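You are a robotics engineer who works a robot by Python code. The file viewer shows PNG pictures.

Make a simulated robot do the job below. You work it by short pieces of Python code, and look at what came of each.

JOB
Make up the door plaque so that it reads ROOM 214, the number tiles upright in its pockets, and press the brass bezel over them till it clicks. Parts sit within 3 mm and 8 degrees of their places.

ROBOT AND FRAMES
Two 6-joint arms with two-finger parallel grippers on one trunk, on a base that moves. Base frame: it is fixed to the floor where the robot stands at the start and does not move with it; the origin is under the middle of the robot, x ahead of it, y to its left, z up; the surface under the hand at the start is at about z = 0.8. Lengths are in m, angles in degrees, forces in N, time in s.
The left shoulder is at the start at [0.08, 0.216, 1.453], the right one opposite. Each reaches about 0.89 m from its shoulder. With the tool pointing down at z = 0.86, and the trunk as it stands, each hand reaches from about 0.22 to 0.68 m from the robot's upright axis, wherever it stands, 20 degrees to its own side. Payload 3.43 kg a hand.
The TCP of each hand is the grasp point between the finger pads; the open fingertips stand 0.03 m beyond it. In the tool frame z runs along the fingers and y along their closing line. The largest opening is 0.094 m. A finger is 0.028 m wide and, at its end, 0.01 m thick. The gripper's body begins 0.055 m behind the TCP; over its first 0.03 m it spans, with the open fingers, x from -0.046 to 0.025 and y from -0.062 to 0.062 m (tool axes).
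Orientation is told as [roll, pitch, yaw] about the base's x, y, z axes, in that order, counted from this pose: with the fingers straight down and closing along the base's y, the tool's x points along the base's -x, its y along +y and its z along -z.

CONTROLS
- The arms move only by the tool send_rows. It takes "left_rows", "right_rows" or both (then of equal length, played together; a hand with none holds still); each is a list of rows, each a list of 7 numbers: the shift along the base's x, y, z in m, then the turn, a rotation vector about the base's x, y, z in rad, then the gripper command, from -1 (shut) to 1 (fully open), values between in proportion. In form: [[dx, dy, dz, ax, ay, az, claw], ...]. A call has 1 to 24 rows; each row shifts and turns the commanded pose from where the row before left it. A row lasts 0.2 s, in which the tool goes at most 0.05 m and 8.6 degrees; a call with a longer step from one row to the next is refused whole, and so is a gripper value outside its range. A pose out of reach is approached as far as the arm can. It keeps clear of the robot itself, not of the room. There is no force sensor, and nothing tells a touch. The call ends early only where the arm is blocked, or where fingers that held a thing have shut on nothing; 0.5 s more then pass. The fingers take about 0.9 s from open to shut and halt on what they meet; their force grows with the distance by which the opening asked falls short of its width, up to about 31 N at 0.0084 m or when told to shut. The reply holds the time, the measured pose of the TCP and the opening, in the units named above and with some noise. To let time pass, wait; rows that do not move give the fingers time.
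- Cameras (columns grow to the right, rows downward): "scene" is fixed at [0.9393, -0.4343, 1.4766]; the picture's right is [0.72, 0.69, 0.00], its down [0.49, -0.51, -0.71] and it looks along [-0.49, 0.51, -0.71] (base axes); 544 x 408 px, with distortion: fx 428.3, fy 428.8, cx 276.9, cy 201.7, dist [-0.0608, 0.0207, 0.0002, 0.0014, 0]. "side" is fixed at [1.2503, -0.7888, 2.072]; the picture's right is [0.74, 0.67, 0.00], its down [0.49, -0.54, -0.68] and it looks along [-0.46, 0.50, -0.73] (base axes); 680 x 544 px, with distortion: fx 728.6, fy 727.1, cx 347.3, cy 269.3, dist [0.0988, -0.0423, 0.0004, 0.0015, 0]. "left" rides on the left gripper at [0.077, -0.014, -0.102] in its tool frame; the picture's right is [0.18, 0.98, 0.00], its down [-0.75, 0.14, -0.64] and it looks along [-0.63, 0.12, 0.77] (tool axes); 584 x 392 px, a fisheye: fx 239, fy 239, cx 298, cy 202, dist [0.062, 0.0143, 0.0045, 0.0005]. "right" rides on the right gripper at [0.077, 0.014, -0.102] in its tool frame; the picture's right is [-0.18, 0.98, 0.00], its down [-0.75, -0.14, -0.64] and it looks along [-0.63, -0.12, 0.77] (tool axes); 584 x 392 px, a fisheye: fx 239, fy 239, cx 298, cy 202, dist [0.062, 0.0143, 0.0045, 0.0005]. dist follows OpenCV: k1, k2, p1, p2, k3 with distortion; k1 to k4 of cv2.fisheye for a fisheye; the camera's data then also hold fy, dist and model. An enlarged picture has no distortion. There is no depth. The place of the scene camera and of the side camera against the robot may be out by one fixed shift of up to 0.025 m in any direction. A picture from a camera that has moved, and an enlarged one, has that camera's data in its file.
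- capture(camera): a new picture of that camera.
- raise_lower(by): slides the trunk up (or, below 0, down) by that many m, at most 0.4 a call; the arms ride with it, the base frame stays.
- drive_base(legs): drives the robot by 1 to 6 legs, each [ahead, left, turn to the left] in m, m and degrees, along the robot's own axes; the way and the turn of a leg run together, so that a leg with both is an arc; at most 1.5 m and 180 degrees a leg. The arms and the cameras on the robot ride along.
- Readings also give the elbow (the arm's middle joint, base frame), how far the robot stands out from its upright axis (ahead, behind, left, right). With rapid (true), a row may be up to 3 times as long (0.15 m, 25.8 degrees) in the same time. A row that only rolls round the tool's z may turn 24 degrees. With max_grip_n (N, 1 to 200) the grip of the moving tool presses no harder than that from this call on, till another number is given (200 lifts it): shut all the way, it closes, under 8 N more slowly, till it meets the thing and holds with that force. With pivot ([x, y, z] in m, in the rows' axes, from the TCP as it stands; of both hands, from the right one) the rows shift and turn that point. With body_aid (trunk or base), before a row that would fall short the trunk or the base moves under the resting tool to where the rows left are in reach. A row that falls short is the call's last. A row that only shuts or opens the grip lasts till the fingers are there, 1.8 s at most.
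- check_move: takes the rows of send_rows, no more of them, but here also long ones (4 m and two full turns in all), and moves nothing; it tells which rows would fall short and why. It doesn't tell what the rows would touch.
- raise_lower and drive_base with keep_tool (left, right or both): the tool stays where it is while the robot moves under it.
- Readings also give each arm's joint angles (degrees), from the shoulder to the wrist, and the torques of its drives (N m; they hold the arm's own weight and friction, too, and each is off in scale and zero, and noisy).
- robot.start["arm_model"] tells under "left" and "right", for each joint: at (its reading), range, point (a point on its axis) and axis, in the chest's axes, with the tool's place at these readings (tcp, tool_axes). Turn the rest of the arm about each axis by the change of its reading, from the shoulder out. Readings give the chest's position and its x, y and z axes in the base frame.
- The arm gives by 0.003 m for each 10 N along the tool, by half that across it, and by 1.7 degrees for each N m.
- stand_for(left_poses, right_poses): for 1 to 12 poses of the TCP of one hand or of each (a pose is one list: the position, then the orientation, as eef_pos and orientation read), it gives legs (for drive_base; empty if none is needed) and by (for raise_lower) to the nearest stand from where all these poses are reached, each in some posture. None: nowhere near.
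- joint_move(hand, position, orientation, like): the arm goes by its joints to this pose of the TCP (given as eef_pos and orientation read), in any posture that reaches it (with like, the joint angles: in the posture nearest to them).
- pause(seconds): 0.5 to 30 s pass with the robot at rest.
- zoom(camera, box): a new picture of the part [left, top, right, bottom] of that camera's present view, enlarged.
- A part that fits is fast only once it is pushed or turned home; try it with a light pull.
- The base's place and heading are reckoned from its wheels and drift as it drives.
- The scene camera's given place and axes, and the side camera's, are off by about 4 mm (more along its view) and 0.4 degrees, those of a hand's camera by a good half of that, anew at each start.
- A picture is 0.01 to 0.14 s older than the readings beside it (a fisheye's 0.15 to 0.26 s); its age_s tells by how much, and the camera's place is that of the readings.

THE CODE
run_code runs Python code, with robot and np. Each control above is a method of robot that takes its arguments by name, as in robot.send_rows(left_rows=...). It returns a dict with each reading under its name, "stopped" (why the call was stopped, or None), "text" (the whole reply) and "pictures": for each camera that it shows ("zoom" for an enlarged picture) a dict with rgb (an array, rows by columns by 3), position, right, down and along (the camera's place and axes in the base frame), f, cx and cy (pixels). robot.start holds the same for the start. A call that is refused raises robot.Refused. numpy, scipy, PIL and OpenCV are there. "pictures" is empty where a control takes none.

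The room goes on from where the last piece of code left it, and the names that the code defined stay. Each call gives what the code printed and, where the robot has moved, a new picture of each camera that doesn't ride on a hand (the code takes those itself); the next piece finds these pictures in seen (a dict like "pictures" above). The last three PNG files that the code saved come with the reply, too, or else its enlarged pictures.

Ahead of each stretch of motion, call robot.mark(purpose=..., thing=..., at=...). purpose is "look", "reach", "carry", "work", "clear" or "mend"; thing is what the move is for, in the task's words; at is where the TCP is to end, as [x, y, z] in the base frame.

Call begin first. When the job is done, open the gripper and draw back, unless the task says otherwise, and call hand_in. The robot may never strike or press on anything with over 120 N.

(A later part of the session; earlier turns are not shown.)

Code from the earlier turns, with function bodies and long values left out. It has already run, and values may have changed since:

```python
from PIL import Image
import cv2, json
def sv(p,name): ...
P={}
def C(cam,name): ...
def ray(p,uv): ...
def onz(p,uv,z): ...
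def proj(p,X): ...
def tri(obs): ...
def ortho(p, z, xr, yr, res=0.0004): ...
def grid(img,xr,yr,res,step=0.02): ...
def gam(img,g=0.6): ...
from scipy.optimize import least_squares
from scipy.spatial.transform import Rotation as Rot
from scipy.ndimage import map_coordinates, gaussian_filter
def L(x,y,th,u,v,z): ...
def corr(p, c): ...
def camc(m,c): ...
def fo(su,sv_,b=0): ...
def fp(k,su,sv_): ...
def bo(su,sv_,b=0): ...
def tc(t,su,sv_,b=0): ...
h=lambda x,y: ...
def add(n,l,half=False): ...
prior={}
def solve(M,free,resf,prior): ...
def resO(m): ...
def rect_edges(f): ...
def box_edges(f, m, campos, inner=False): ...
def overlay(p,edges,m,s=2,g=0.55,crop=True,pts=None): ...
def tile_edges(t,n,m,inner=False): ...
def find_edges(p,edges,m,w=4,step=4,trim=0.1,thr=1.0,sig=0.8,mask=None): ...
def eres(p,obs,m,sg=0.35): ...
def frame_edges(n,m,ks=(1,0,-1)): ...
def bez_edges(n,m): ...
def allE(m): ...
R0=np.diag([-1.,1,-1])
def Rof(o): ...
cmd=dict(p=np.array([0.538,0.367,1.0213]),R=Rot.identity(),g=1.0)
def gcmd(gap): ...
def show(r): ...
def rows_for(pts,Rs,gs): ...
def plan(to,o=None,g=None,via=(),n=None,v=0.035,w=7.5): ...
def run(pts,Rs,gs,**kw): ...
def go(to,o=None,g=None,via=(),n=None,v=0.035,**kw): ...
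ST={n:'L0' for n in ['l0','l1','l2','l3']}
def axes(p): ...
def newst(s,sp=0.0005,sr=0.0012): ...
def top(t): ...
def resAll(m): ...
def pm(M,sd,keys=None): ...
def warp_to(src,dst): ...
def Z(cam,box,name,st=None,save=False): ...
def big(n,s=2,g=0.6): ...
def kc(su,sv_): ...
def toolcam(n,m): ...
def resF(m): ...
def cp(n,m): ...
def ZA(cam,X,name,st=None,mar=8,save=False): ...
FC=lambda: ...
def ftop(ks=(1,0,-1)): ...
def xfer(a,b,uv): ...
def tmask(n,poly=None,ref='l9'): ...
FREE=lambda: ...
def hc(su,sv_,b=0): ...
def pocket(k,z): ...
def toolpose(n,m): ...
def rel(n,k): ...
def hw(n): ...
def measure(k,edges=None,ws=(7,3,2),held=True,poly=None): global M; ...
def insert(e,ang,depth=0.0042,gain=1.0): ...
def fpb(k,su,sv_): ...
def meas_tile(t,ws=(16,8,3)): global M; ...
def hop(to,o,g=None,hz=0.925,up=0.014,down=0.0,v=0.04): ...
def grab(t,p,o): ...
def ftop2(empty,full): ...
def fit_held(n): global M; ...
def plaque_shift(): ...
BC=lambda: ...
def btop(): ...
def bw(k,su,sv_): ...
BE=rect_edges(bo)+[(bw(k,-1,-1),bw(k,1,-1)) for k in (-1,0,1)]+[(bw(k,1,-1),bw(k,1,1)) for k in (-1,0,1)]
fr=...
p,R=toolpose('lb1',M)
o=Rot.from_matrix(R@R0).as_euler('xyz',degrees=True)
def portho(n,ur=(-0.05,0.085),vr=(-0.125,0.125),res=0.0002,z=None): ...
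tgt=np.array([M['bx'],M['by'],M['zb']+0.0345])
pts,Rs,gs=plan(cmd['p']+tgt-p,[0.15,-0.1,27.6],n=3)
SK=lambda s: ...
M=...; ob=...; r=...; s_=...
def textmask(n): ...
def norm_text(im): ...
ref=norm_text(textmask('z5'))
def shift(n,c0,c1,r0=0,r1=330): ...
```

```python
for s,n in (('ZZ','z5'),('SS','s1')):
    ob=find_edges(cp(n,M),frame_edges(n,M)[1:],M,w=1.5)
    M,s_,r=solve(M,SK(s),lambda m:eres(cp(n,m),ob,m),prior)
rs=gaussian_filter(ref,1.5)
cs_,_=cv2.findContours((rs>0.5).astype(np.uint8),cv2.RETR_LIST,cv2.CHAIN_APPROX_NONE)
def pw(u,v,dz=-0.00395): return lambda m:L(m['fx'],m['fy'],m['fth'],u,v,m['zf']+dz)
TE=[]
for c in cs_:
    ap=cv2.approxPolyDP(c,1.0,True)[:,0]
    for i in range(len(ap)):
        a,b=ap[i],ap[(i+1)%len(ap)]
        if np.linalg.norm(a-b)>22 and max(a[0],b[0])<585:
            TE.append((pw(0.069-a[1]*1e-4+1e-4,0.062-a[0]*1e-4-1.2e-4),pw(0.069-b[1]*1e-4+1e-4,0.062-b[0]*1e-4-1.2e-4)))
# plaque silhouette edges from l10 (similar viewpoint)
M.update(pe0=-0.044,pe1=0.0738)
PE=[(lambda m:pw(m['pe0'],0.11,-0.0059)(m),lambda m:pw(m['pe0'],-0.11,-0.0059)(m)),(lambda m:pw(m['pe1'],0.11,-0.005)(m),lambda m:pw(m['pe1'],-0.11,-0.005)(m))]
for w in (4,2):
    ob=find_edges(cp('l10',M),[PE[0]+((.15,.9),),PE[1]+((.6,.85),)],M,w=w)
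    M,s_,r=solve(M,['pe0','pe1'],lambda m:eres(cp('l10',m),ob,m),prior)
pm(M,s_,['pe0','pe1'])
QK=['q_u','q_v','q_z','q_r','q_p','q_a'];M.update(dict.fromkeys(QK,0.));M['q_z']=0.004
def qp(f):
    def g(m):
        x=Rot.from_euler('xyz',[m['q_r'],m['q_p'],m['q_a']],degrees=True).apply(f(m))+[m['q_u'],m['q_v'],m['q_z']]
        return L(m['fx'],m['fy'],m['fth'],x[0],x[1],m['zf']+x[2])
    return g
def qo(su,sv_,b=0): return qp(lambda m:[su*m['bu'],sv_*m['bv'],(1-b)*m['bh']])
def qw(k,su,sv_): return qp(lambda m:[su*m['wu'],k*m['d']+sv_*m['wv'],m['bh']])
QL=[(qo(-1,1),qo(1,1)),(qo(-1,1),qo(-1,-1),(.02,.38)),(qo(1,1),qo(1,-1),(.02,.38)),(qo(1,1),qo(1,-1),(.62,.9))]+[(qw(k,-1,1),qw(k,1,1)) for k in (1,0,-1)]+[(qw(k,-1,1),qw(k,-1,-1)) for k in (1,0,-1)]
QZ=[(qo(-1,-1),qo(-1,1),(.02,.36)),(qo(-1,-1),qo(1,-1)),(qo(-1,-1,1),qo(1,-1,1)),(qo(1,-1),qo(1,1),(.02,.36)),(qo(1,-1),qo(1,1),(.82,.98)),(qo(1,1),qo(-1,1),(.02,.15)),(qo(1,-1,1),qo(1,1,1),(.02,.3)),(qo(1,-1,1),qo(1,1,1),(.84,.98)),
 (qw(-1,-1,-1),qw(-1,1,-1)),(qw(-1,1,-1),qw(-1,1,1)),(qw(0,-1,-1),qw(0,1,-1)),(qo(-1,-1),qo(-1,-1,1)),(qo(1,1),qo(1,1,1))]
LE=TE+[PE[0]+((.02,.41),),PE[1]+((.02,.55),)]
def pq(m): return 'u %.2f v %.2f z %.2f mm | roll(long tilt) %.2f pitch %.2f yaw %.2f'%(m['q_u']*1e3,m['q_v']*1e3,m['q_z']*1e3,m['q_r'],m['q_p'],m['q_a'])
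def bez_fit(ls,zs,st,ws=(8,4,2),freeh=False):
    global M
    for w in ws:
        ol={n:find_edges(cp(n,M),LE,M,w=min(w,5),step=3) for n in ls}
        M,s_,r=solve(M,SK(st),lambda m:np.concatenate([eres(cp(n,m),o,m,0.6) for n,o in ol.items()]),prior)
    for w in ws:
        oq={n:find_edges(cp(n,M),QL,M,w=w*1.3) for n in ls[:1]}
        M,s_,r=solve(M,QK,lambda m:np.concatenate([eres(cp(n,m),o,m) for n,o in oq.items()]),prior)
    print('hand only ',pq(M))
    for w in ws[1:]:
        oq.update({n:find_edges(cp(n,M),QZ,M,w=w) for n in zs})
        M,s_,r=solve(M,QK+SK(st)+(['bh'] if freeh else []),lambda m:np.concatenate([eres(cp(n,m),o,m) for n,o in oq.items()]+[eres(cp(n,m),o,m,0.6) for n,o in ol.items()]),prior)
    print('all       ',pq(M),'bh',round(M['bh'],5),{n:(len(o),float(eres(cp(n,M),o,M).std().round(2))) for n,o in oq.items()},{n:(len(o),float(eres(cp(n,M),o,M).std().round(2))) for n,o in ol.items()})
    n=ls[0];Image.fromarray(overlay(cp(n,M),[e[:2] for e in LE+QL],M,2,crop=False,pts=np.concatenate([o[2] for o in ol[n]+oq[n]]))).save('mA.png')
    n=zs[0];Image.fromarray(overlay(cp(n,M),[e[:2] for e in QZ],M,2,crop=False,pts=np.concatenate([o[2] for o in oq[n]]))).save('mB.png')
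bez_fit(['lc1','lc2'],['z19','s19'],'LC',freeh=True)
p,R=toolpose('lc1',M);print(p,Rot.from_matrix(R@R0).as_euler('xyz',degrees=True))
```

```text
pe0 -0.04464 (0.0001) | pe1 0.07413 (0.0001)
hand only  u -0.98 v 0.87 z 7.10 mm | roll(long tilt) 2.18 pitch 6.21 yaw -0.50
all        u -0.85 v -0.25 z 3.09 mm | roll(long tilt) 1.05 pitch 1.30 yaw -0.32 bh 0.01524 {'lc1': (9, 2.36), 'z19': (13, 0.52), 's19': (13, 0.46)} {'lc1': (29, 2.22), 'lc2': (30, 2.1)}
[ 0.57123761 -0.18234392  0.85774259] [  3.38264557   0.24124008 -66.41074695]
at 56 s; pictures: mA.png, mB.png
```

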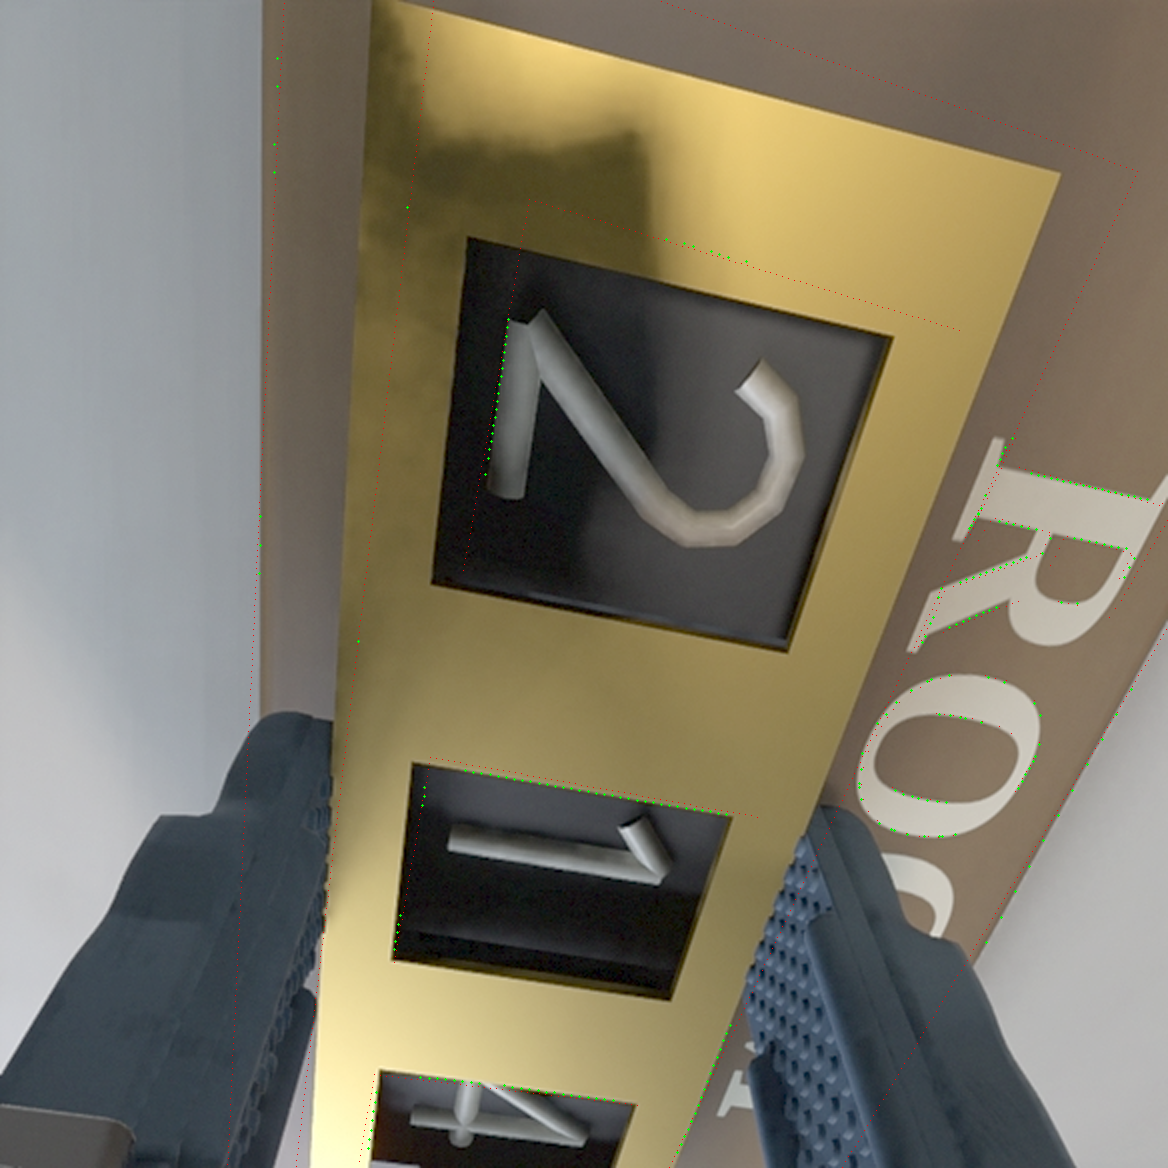

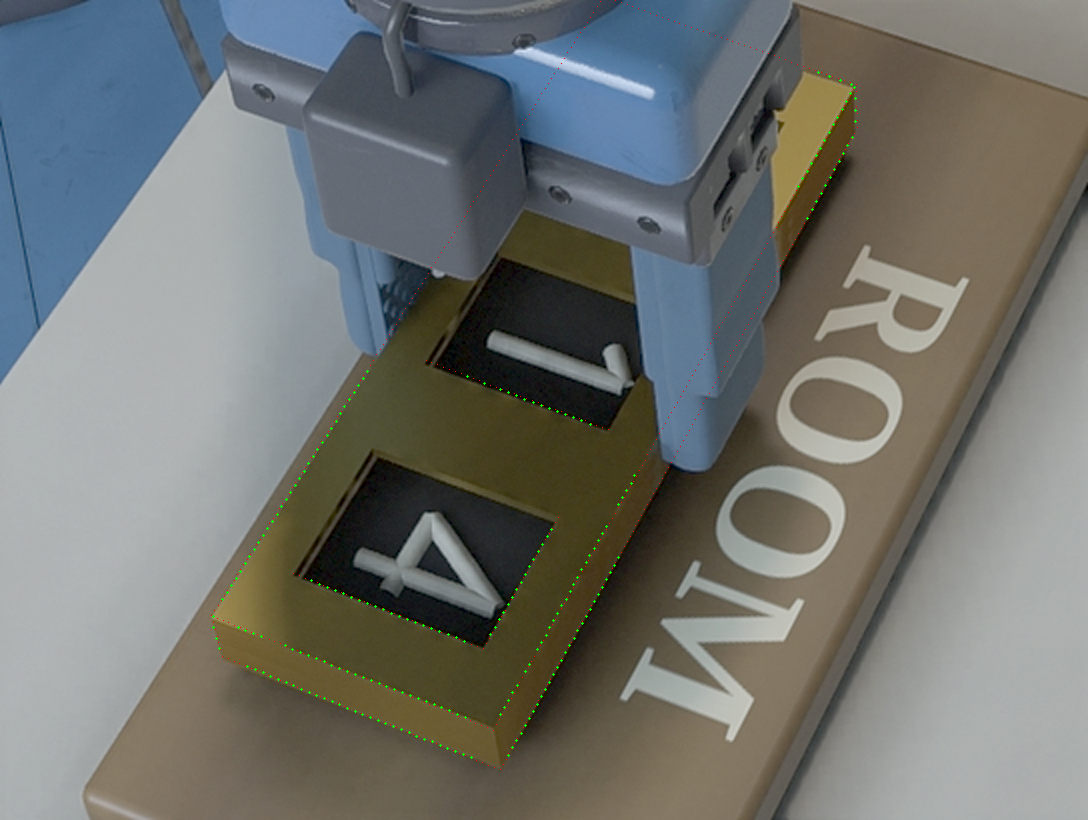

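```python
def solve(M,free,resf,prior):
    def f(x):
        m=dict(M);m.update(zip(free,x))
        pr=np.array([(m[k]-a)/s for k,(a,s) in prior.items() if k in free])
        return np.concatenate([resf(m),np.repeat(pr/5,25)])
    r=least_squares(f,[M[k] for k in free],x_scale='jac',loss='soft_l1',f_scale=1.5)
    m=dict(M);m.update(zip(free,r.x));sd=np.sqrt(np.diag(np.linalg.pinv(r.jac.T@r.jac,rcond=1e-16)))
    return m,dict(zip(free,sd)),r
def init_station(n,st):
    newst(st,0.002,0.0015)
    a=norm_text(portho(n,ur=(0.031,0.072),vr=(0.003,0.067),res=0.0001)[...,2].astype(np.float32))
    t=ref[25:305,20:520];res=cv2.matchTemplate(a,t,cv2.TM_CCOEFF_NORMED);_,mx,_,loc=cv2.minMaxLoc(res)
    du=-(loc[1]-55)*1e-4;dv=-(loc[0]-70)*1e-4
    w=-L(0,0,M['fth'],du,dv,0);c=axes(P[n]).T@w
    for j in range(3): M[st+'_%d'%j]=c[j]
    print('text match',round(mx,2),du,dv)
def bez_fit(ls,zs,st,freeh=False,picks=None):
    global M
    init_station(ls[1],st)
    for w,fr in ((3,SK(st)[:3]),(2,SK(st)),(2,SK(st))):
        ol={n:find_edges(cp(n,M),TE,M,w=2,step=3)+find_edges(cp(n,M),LE[-2:],M,w=w+1,step=3) for n in ls}
        M,s_,r=solve(M,fr,lambda m:np.concatenate([eres(cp(n,m),o,m,0.6) for n,o in ol.items()]),prior)
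    n=ls[0]
    M,s_,r=solve(M,QK,lambda m:np.concatenate([proj(cp(n,m),f(m))[0]-xfer('lc1',n,h(*uv)) for f,uv in (picks or QP)]),prior)
    for w in (5,2.5):
        oq={n:find_edges(cp(n,M),QL,M,w=w) for n in ls[:1]}
        M,s_,r=solve(M,QK,lambda m:np.concatenate([eres(cp(n,m),o,m) for n,o in oq.items()]),prior)
    print('hand only ',pq(M))
    for w in (5,2):
        oq.update({n:find_edges(cp(n,M),QZ,M,w=w) for n in zs})
        M,s_,r=solve(M,QK+SK(st)+(['bh'] if freeh else []),lambda m:np.concatenate([eres(cp(n,m),o,m) for n,o in oq.items()]+[eres(cp(n,m),o,m,0.6) for n,o in ol.items()]),prior)
    print('all       ',pq(M),'bh',round(M['bh'],5),{n:(len(o),float(eres(cp(n,M),o,M).std().round(2))) for n,o in oq.items()},{n:(len(o),float(eres(cp(n,M),o,M).std().round(2))) for n,o in ol.items()})
    n=ls[0];Image.fromarray(overlay(cp(n,M),[e[:2] for e in LE+QL],M,2,crop=False,pts=np.concatenate([o[2] for o in ol[n]+oq[n]]))).save('mA.png')
    p,R=toolpose(n,M);print('tool',p.round(4),Rot.from_matrix(R@R0).as_euler('xyz',degrees=True).round(2))
    n=zs[0];Image.fromarray(overlay(cp(n,M),[e[:2] for e in QZ],M,2,crop=False,pts=np.concatenate([o[2] for o in oq[n]]))).save('mB.png')
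QP=[(qo(1,1),(1061,174)),(qw(1,-1,1),(468,236)),(qw(1,1,1),(894,336)),(qw(1,1,-1),(790,653)),(qw(1,-1,-1),(430,585)),(qw(0,-1,1),(412,762)),(qw(0,1,1),(732,816)),(qw(0,1,-1),(671,1000)),(qw(0,-1,-1),(391,960)),(qw(-1,-1,1),(380,1070)),(qw(-1,1,1),(636,1104))]
M['bh']=0.0148
bez_fit(['lc1','lc2'],['z19','s19'],'LC',freeh=True)
```

```text
text match 0.99 -0.0018000000000000002 0.0012000000000000001
hand only  u -0.88 v -0.65 z 2.73 mm | roll(long tilt) 0.32 pitch 0.11 yaw -0.01
all        u -0.83 v -0.66 z 2.42 mm | roll(long tilt) 0.19 pitch 0.19 yaw -0.05 bh 0.01506 {'lc1': (10, 0.11), 'z19': (13, 0.3), 's19': (13, 0.22)} {'lc1': (36, 0.42), 'lc2': (38, 0.41)}
tool [ 0.5723 -0.1789  0.8611] [-1.200e-01 -5.000e-02 -6.904e+01]
at 56 s; pictures: mA.png, mB.png
```

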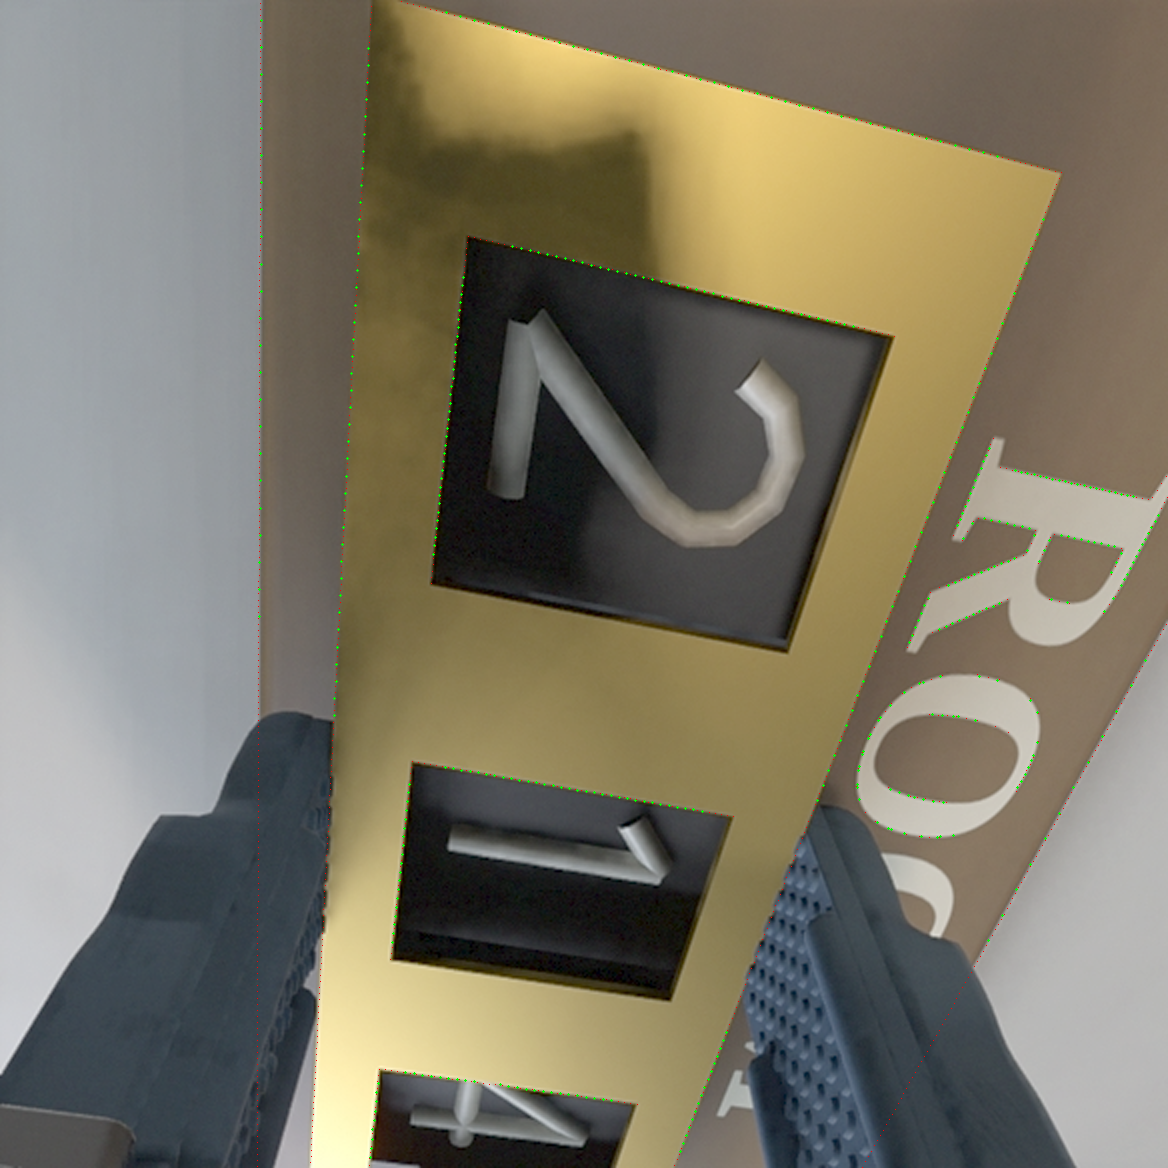

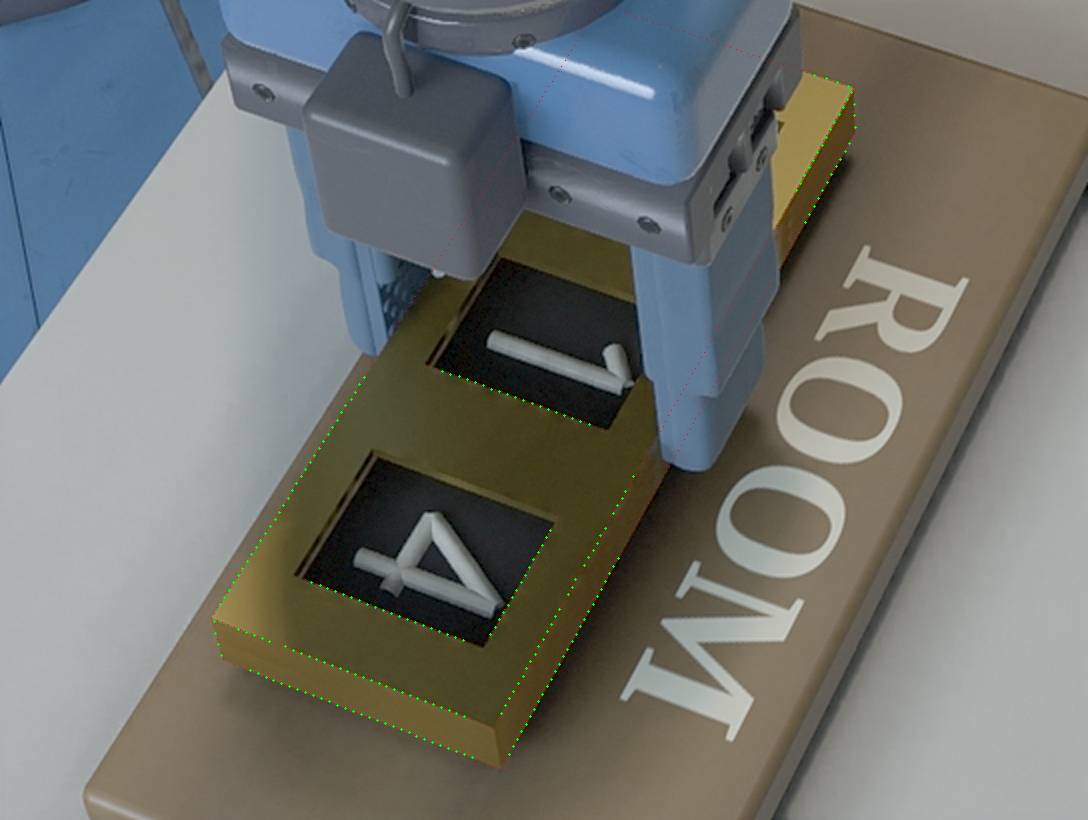

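```python
NB=[0]
def bmeasure(picks=None):
    NB[0]+=1;i=NB[0];st='LD%d'%i;newst(st,0.002,0.0015)
    ls=['ld%da'%i,'ld%db'%i];zs=['zd%d'%i,'sd%d'%i]
    Z('left',[205,15,400,235],ls[0],st);Z('left',[330,20,480,180],ls[1],st);ZA('scene',FC(),zs[0],'ZZ');ZA('side',FC(),zs[1],'SS')
    bez_fit(ls,zs,st,picks=picks)
    return L(0,0,M['fth'],M['q_u'],M['q_v'],M['q_z'])
e=L(0,0,M['fth'],M['q_u'],M['q_v'],M['q_z'])
robot.mark(purpose='carry',thing='brass bezel',at=list(map(float,pocket(0,0.8547))))
r=go(cmd['p']-e+[0,0,0.001],n=2);r=robot.pause(seconds=0.5)
e=bmeasure()
```

```text
t 56.3 stopped None 
 pos [0.5705, -0.1786, 0.8607] [-0.1, 0.0, -69.0] gap 0.059 
 cmd [ 0.5733 -0.1792  0.8604] [  0.     0.   -69.01] 
 j [-9.2, 23.2, 0.0, 73.5, 0.1, -96.8, -31.7] tq [0.35, 23.77, -0.06, 8.33, -0.02, -0.13, -0.27] 
 chest [0.0056, -0.0313, 1.3832] [0.0057, -0.0354, -28.0]
text match 0.99 0.0001 0.0006000000000000001
hand only  u 0.35 v -0.72 z 1.43 mm | roll(long tilt) 0.34 pitch -0.00 yaw 0.05
all        u 0.29 v -0.66 z 1.52 mm | roll(long tilt) 0.19 pitch 0.17 yaw -0.04 bh 0.01506 {'ld1a': (10, 0.12), 'zd1': (13, 0.32), 'sd1': (13, 0.21)} {'ld1a': (37, 0.4), 'ld1b': (38, 0.41)}
tool [ 0.5733 -0.1785  0.8601] [ 0.000e+00 -5.000e-02 -6.902e+01]
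at 57 s; pictures: scene, side, mA.png, mB.png
```

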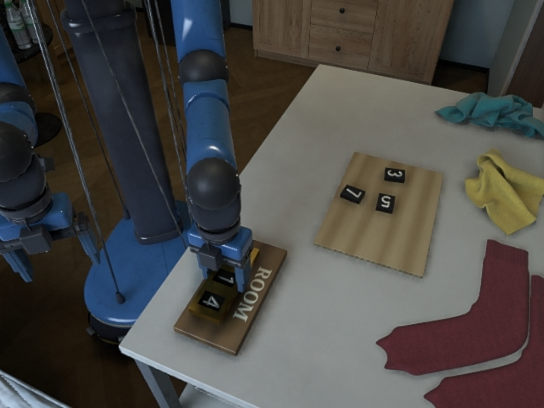

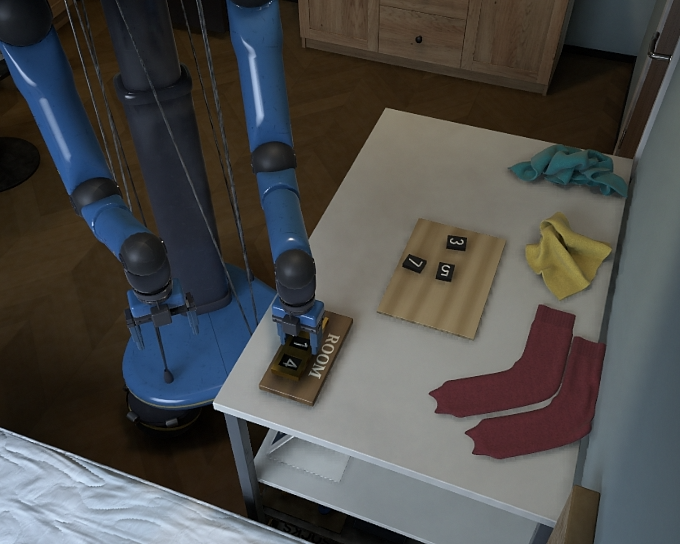

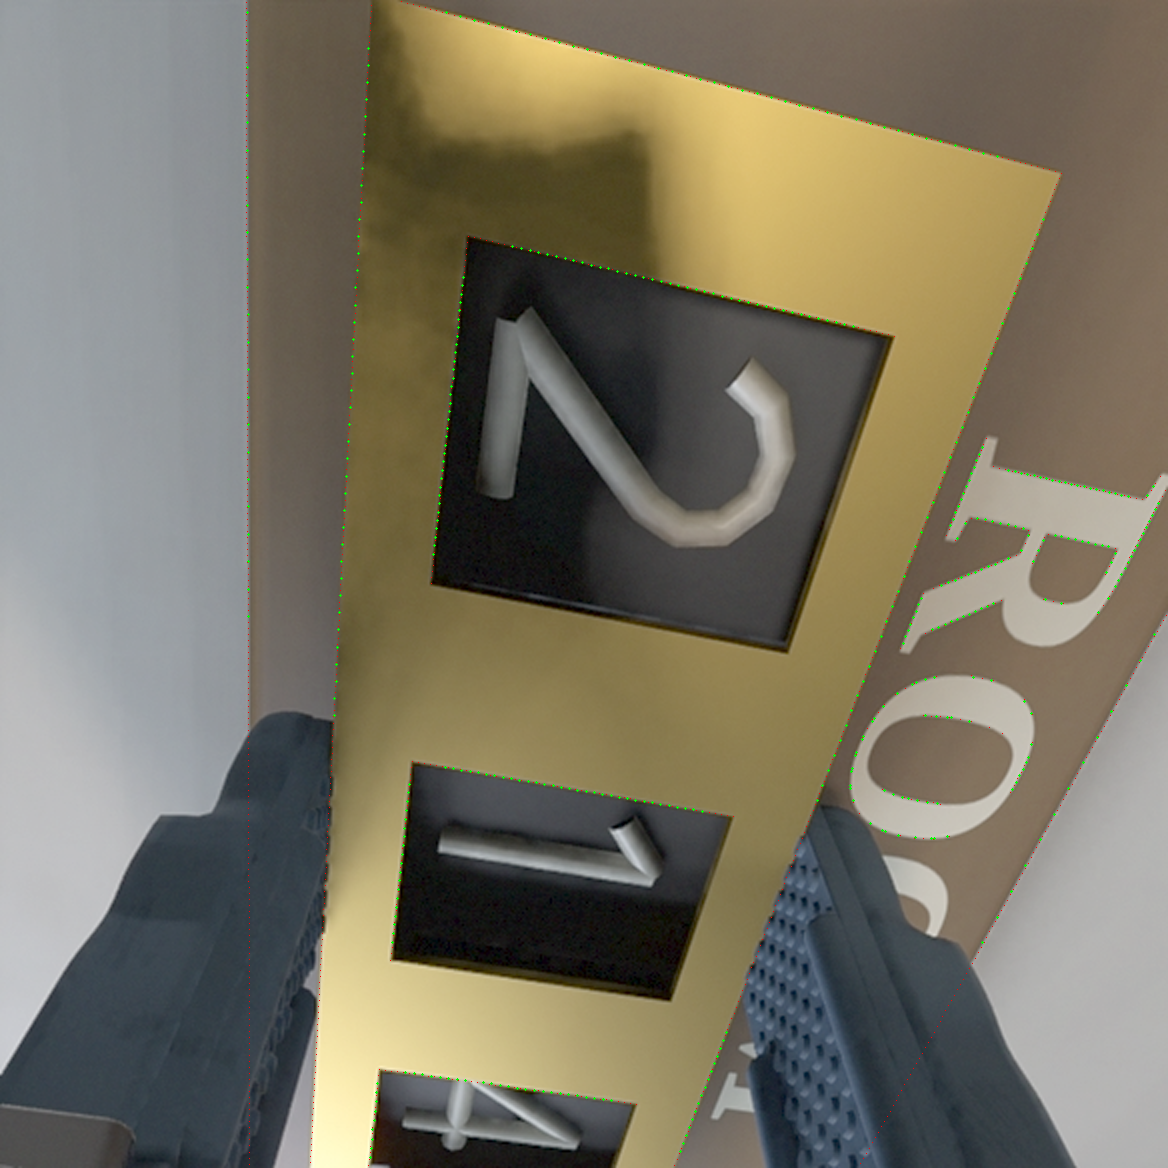

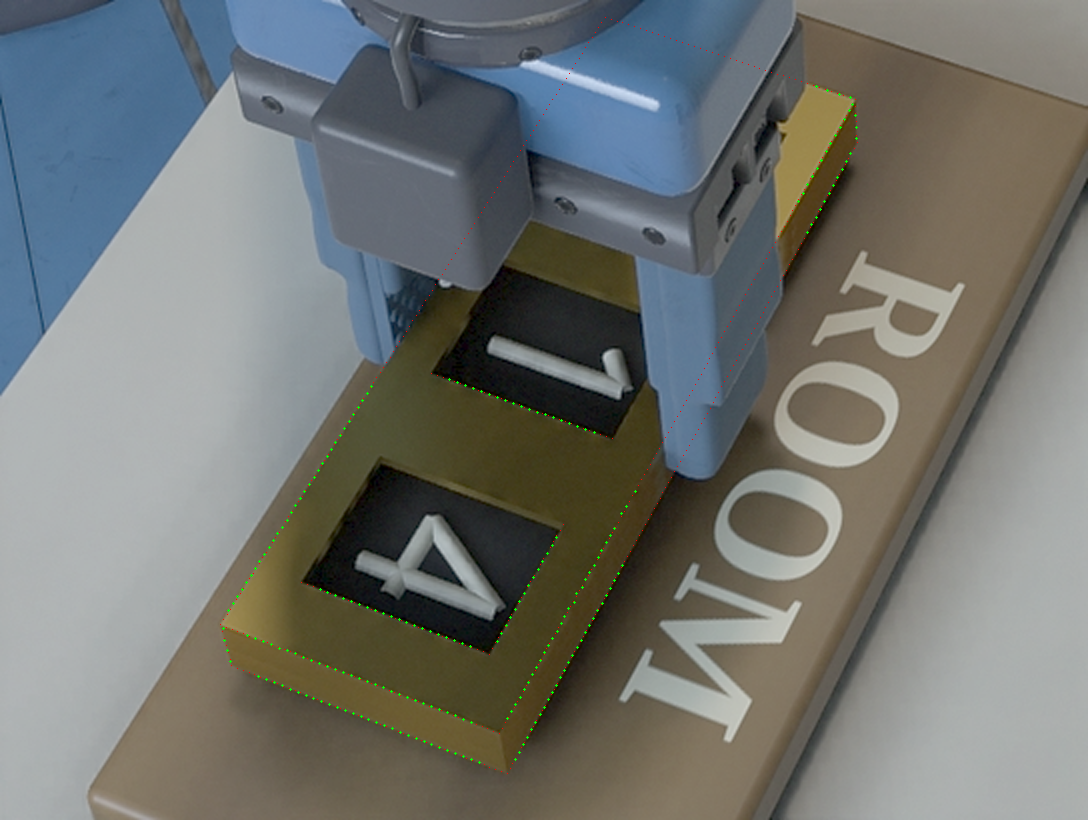

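```python
robot.mark(purpose='carry',thing='brass bezel',at=list(map(float,pocket(0,0.8547))))
r=insert(e,0,depth=0.0018,gain=0.9);r=robot.pause(seconds=0.5);show(r)
e=bmeasure()
```

```text
t 57.8 stopped None 
 pos [0.5725, -0.1772, 0.8569] [-0.1, 0.0, -69.0] gap 0.059 
 cmd [ 0.5728 -0.1787  0.8571] [  0.     0.   -69.01] 
 j [-9.2, 23.0, 0.0, 73.2, 0.0, -96.2, -31.8] tq [0.11, 23.51, 0.09, 8.53, -0.04, -0.11, -0.24] 
 chest [0.0056, -0.0313, 1.3832] [0.0057, -0.0354, -28.0]
t 58.3 stopped None 
 pos [0.5725, -0.1773, 0.8571] [-0.1, 0.0, -69.0] gap 0.059 
 cmd [ 0.5728 -0.1787  0.8571] [  0.     0.   -69.01] 
 j [-9.2, 23.0, 0.0, 73.2, 0.0, -96.3, -31.8] tq [0.14, 23.09, 0.13, 8.25, -0.06, -0.15, -0.23] 
 chest [0.0056, -0.0313, 1.3832] [0.0057, -0.0354, -28.0]
text match 0.97 -0.0012000000000000001 0.0002
hand only  u 0.02 v 0.44 z -1.91 mm | roll(long tilt) 0.27 pitch 0.05 yaw -0.03
all        u 0.05 v 0.41 z -2.01 mm | roll(long tilt) 0.22 pitch 0.24 yaw -0.04 bh 0.01506 {'ld2a': (10, 0.11), 'zd2': (13, 0.38), 'sd2': (13, 0.22)} {'ld2a': (36, 0.47), 'ld2b': (38, 0.58)}
tool [ 0.5727 -0.1776  0.8566] [-1.100e-01 -4.000e-02 -6.903e+01]
at 58 s; pictures: scene, side, mA.png, mB.png
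```

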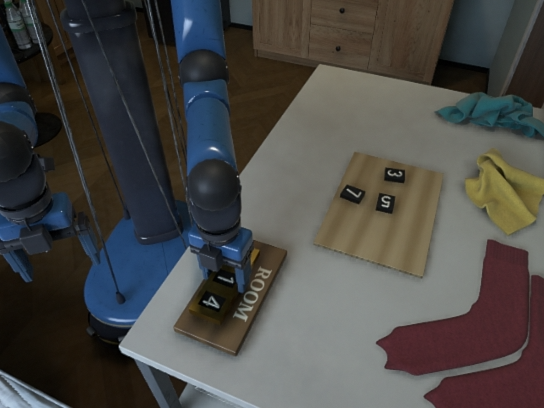

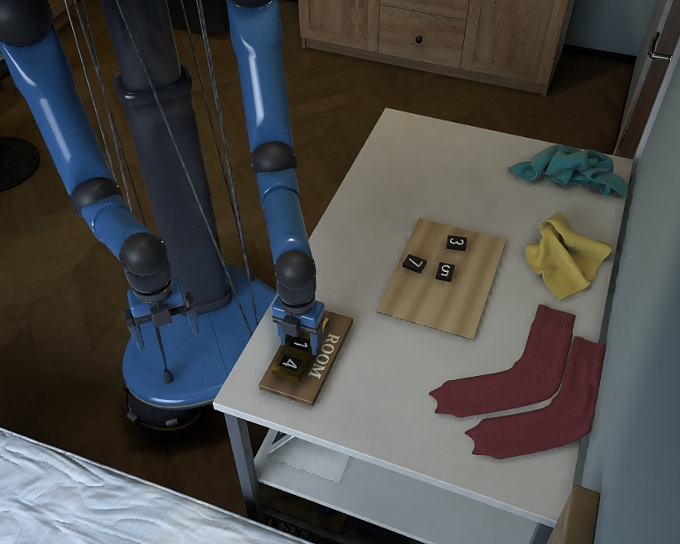

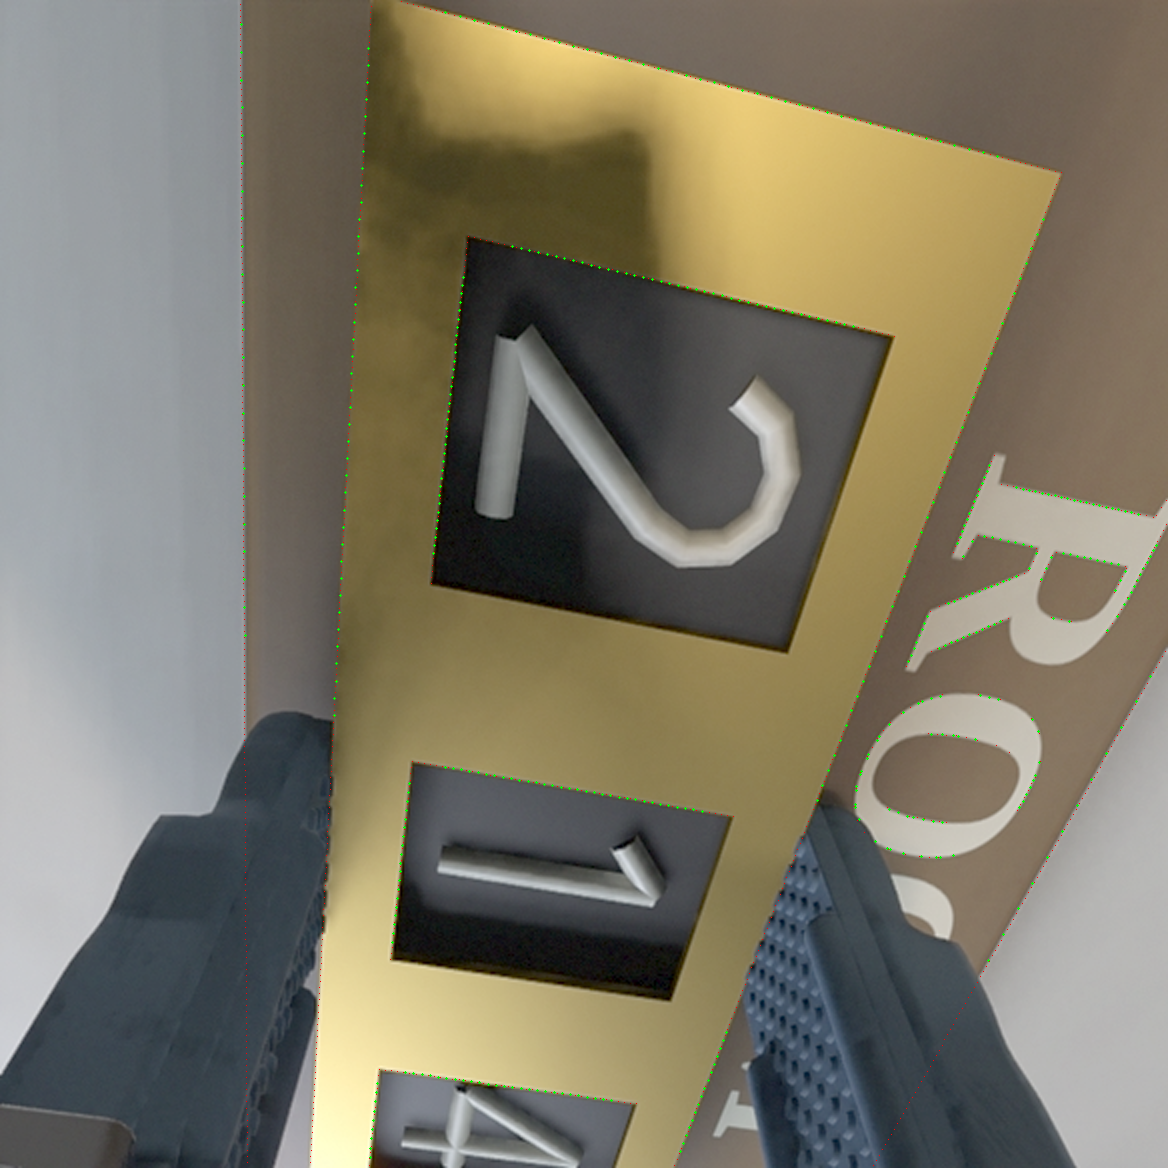

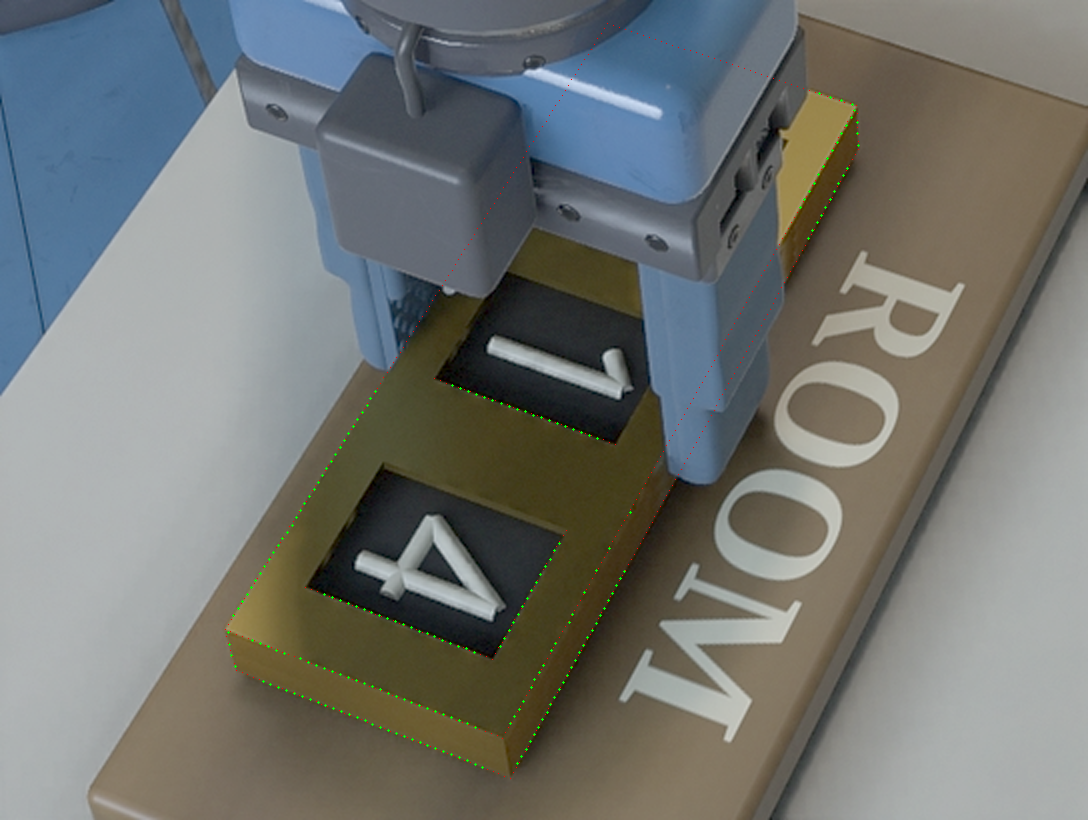

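```python
pseat=cmd['p']+[-e[0]*.5,-e[1]*.5,-0.00195]
robot.mark(purpose='work',thing='brass bezel',at=list(map(float,pocket(0,0.8547))))
zs=[0,-0.002,-0.004,-0.006,-0.008,-0.009]
r=run([pseat+[0,0,z] for z in zs],[cmd['R']]*6,[-1.]*6);r=robot.pause(seconds=0.5);show(r)
e=bmeasure()
```

```text
t 59.6 stopped None 
 pos [0.5709, -0.1796, 0.855] [0.0, -0.1, -68.9] gap 0.059 
 cmd [ 0.5729 -0.1789  0.8461] [  0.     0.   -69.01] 
 j [-9.2, 23.4, 0.0, 72.1, 0.1, -95.5, -31.8] tq [-0.54, 14.36, 0.03, 3.6, 0.22, 0.58, -0.24] 
 chest [0.0029, -0.0303, 1.3831] [0.0057, -0.0354, -28.0]
t 60.1 stopped None 
 pos [0.5709, -0.1796, 0.855] [0.0, -0.1, -68.9] gap 0.059 
 cmd [ 0.5729 -0.1789  0.8461] [  0.     0.   -69.01] 
 j [-9.1, 23.4, 0.0, 72.1, 0.1, -95.5, -31.8] tq [-0.74, 14.2, 0.04, 3.97, 0.25, 0.51, -0.23] 
 chest [0.0029, -0.0303, 1.383] [0.0057, -0.0354, -28.0]
text match 0.98 -0.0015 -0.0013000000000000002
hand only  u 0.04 v 0.31 z -3.88 mm | roll(long tilt) 0.13 pitch -0.18 yaw -0.01
all        u -0.08 v 0.27 z -3.96 mm | roll(long tilt) 0.10 pitch 0.09 yaw -0.07 bh 0.01506 {'ld3a': (10, 0.16), 'zd3': (13, 0.65), 'sd3': (13, 0.41)} {'ld3a': (36, 0.49), 'ld3b': (38, 0.58)}
tool [ 0.5726 -0.1777  0.8547] [  0.12  -0.12 -69.01]
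at 60 s; pictures: scene, side, mA.png, mB.png
```

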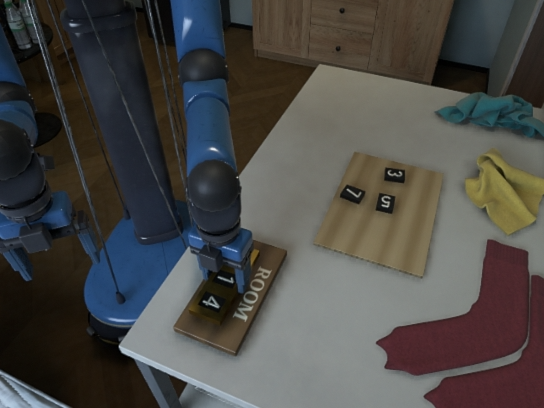

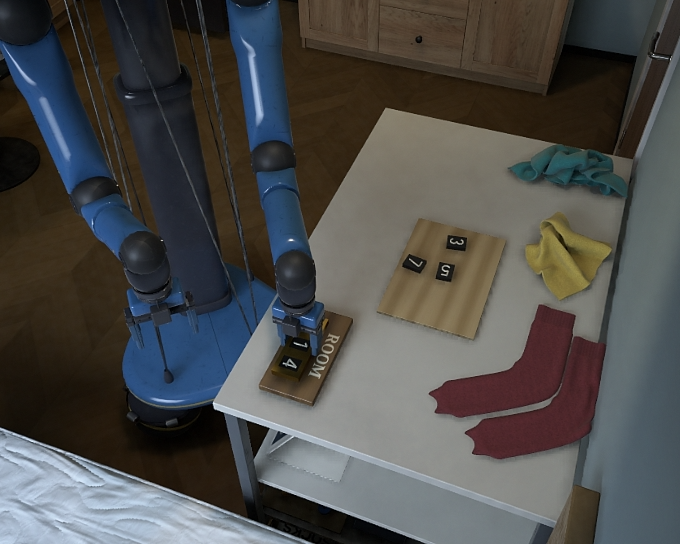

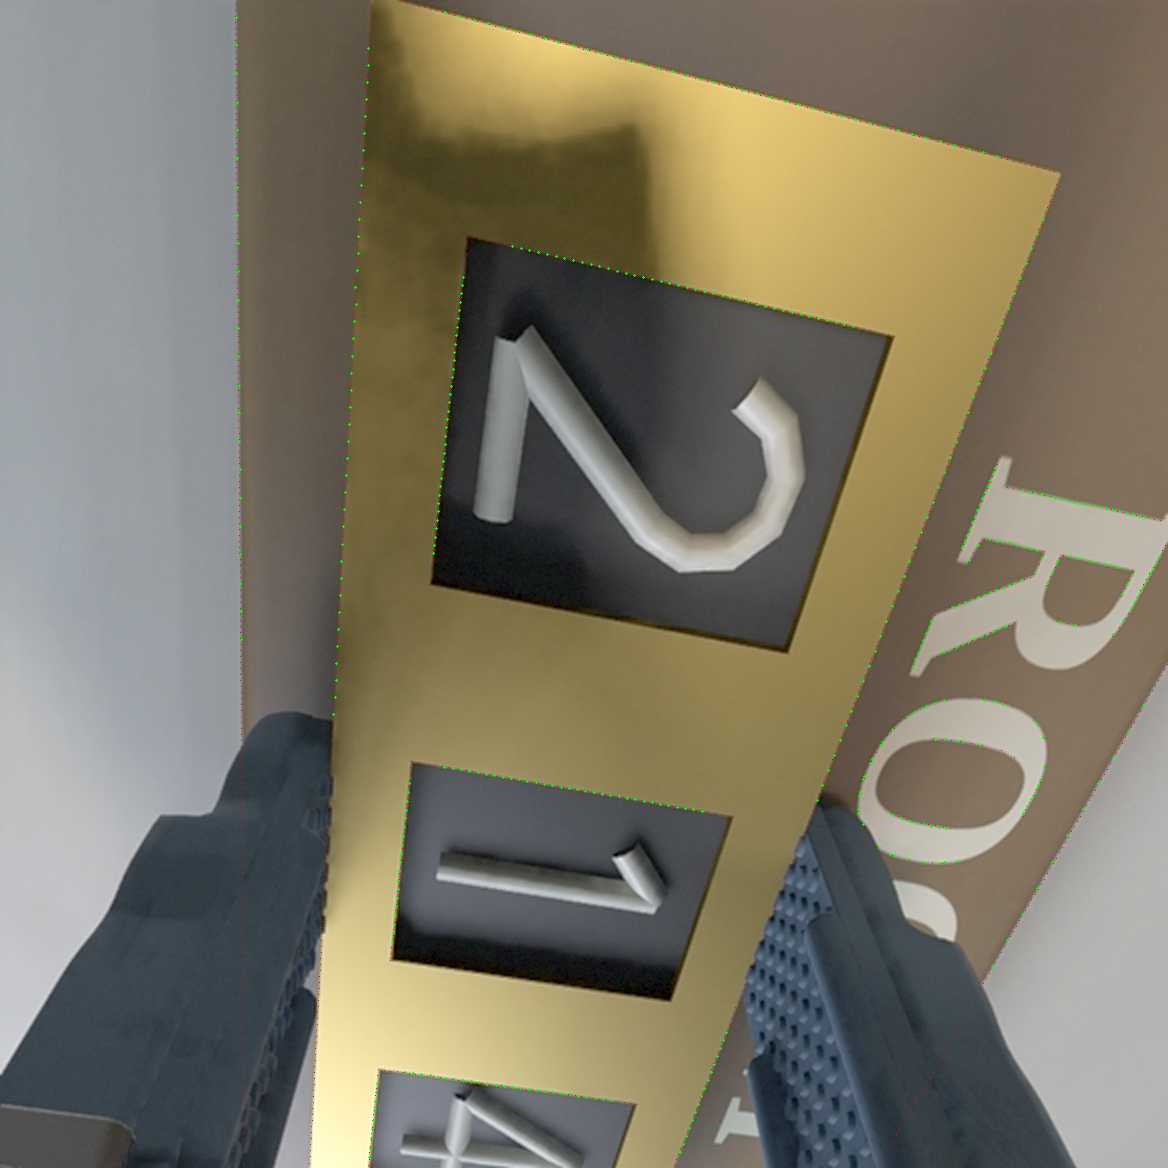

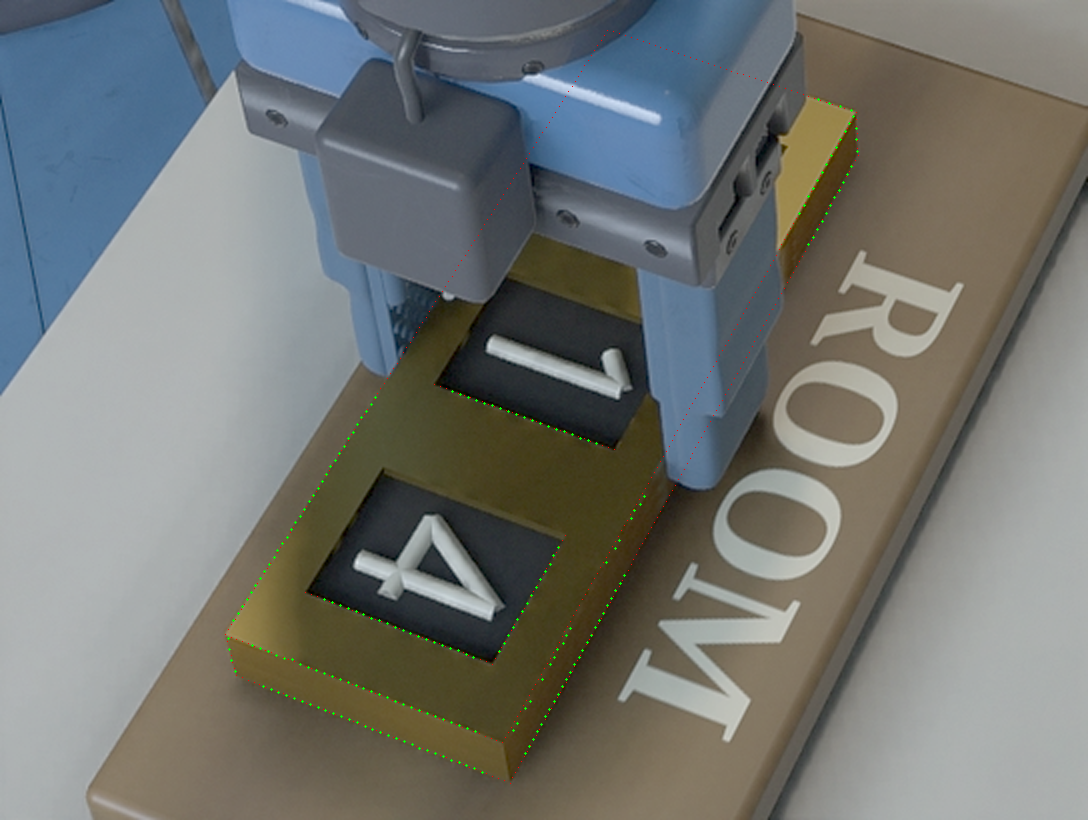

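```python
robot.mark(purpose='work',thing='brass bezel',at=list(map(float,pocket(0,0.8547))))
zs=[-0.012,-0.015,-0.015]
r=run([pseat+[0,0,z] for z in zs],[cmd['R']]*3,[-1.]*3)
if not r['stopped']:
    robot.mark(purpose='work',thing='brass bezel',at=list(map(float,pocket(0,0.8575))))
    zs=[-0.008,-0.002,0.001,0.003]
    r=run([pseat+[0,0,z] for z in zs],[cmd['R']]*4,[-1.]*4);r=robot.pause(seconds=0.5);show(r)
    e=bmeasure()
```

```text
t 60.9 stopped None 
 pos [0.5708, -0.1797, 0.8545] [0.3, -0.2, -68.9] gap 0.0592 
 cmd [ 0.5729 -0.1789  0.8401] [  0.     0.   -69.01] 
 j [-9.1, 23.4, 0.0, 71.8, 0.0, -95.0, -31.8] tq [-1.08, 6.04, -0.04, 0.7, 0.31, 0.76, -0.21] 
 chest [0.0004, -0.0299, 1.3843] [0.0057, -0.0354, -28.0]
t 61.9 stopped None 
 pos [0.5711, -0.1798, 0.8544] [-0.2, 0.0, -69.0] gap 0.0592 
 cmd [ 0.5729 -0.1789  0.8581] [  0.     0.   -69.01] 
 j [-9.1, 23.1, 0.0, 73.0, 0.1, -96.2, -31.8] tq [0.33, 26.23, -0.16, 9.31, -0.16, -0.16, -0.28] 
 chest [0.0053, -0.0323, 1.3832] [0.0058, -0.0355, -28.0]
t 62.4 stopped None 
 pos [0.5711, -0.1797, 0.8547] [-0.2, 0.0, -69.0] gap 0.0592 
 cmd [ 0.5729 -0.1789  0.8581] [  0.     0.   -69.01] 
 j [-9.1, 23.1, 0.0, 72.9, 0.1, -96.2, -31.8] tq [0.22, 25.92, -0.07, 9.8, -0.08, -0.08, -0.22] 
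 chest [0.005, -0.0321, 1.3834] [0.0057, -0.0354, -28.0]
text match 0.98 -0.0006000000000000001 0.0005
hand only  u 0.06 v 0.28 z -3.69 mm | roll(long tilt) 0.39 pitch 0.23 yaw 0.01
all        u 0.05 v 0.49 z -3.31 mm | roll(long tilt) 0.34 pitch 0.41 yaw -0.10 bh 0.01506 {'ld4a': (10, 0.17), 'zd4': (13, 0.39), 'sd4': (13, 0.5)} {'ld4a': (36, 0.74), 'ld4b': (38, 0.67)}
tool [ 0.5728 -0.1775  0.8548] [ -0.28  -0.27 -69.09]
at 62 s; pictures: scene, side, mA.png, mB.png
```

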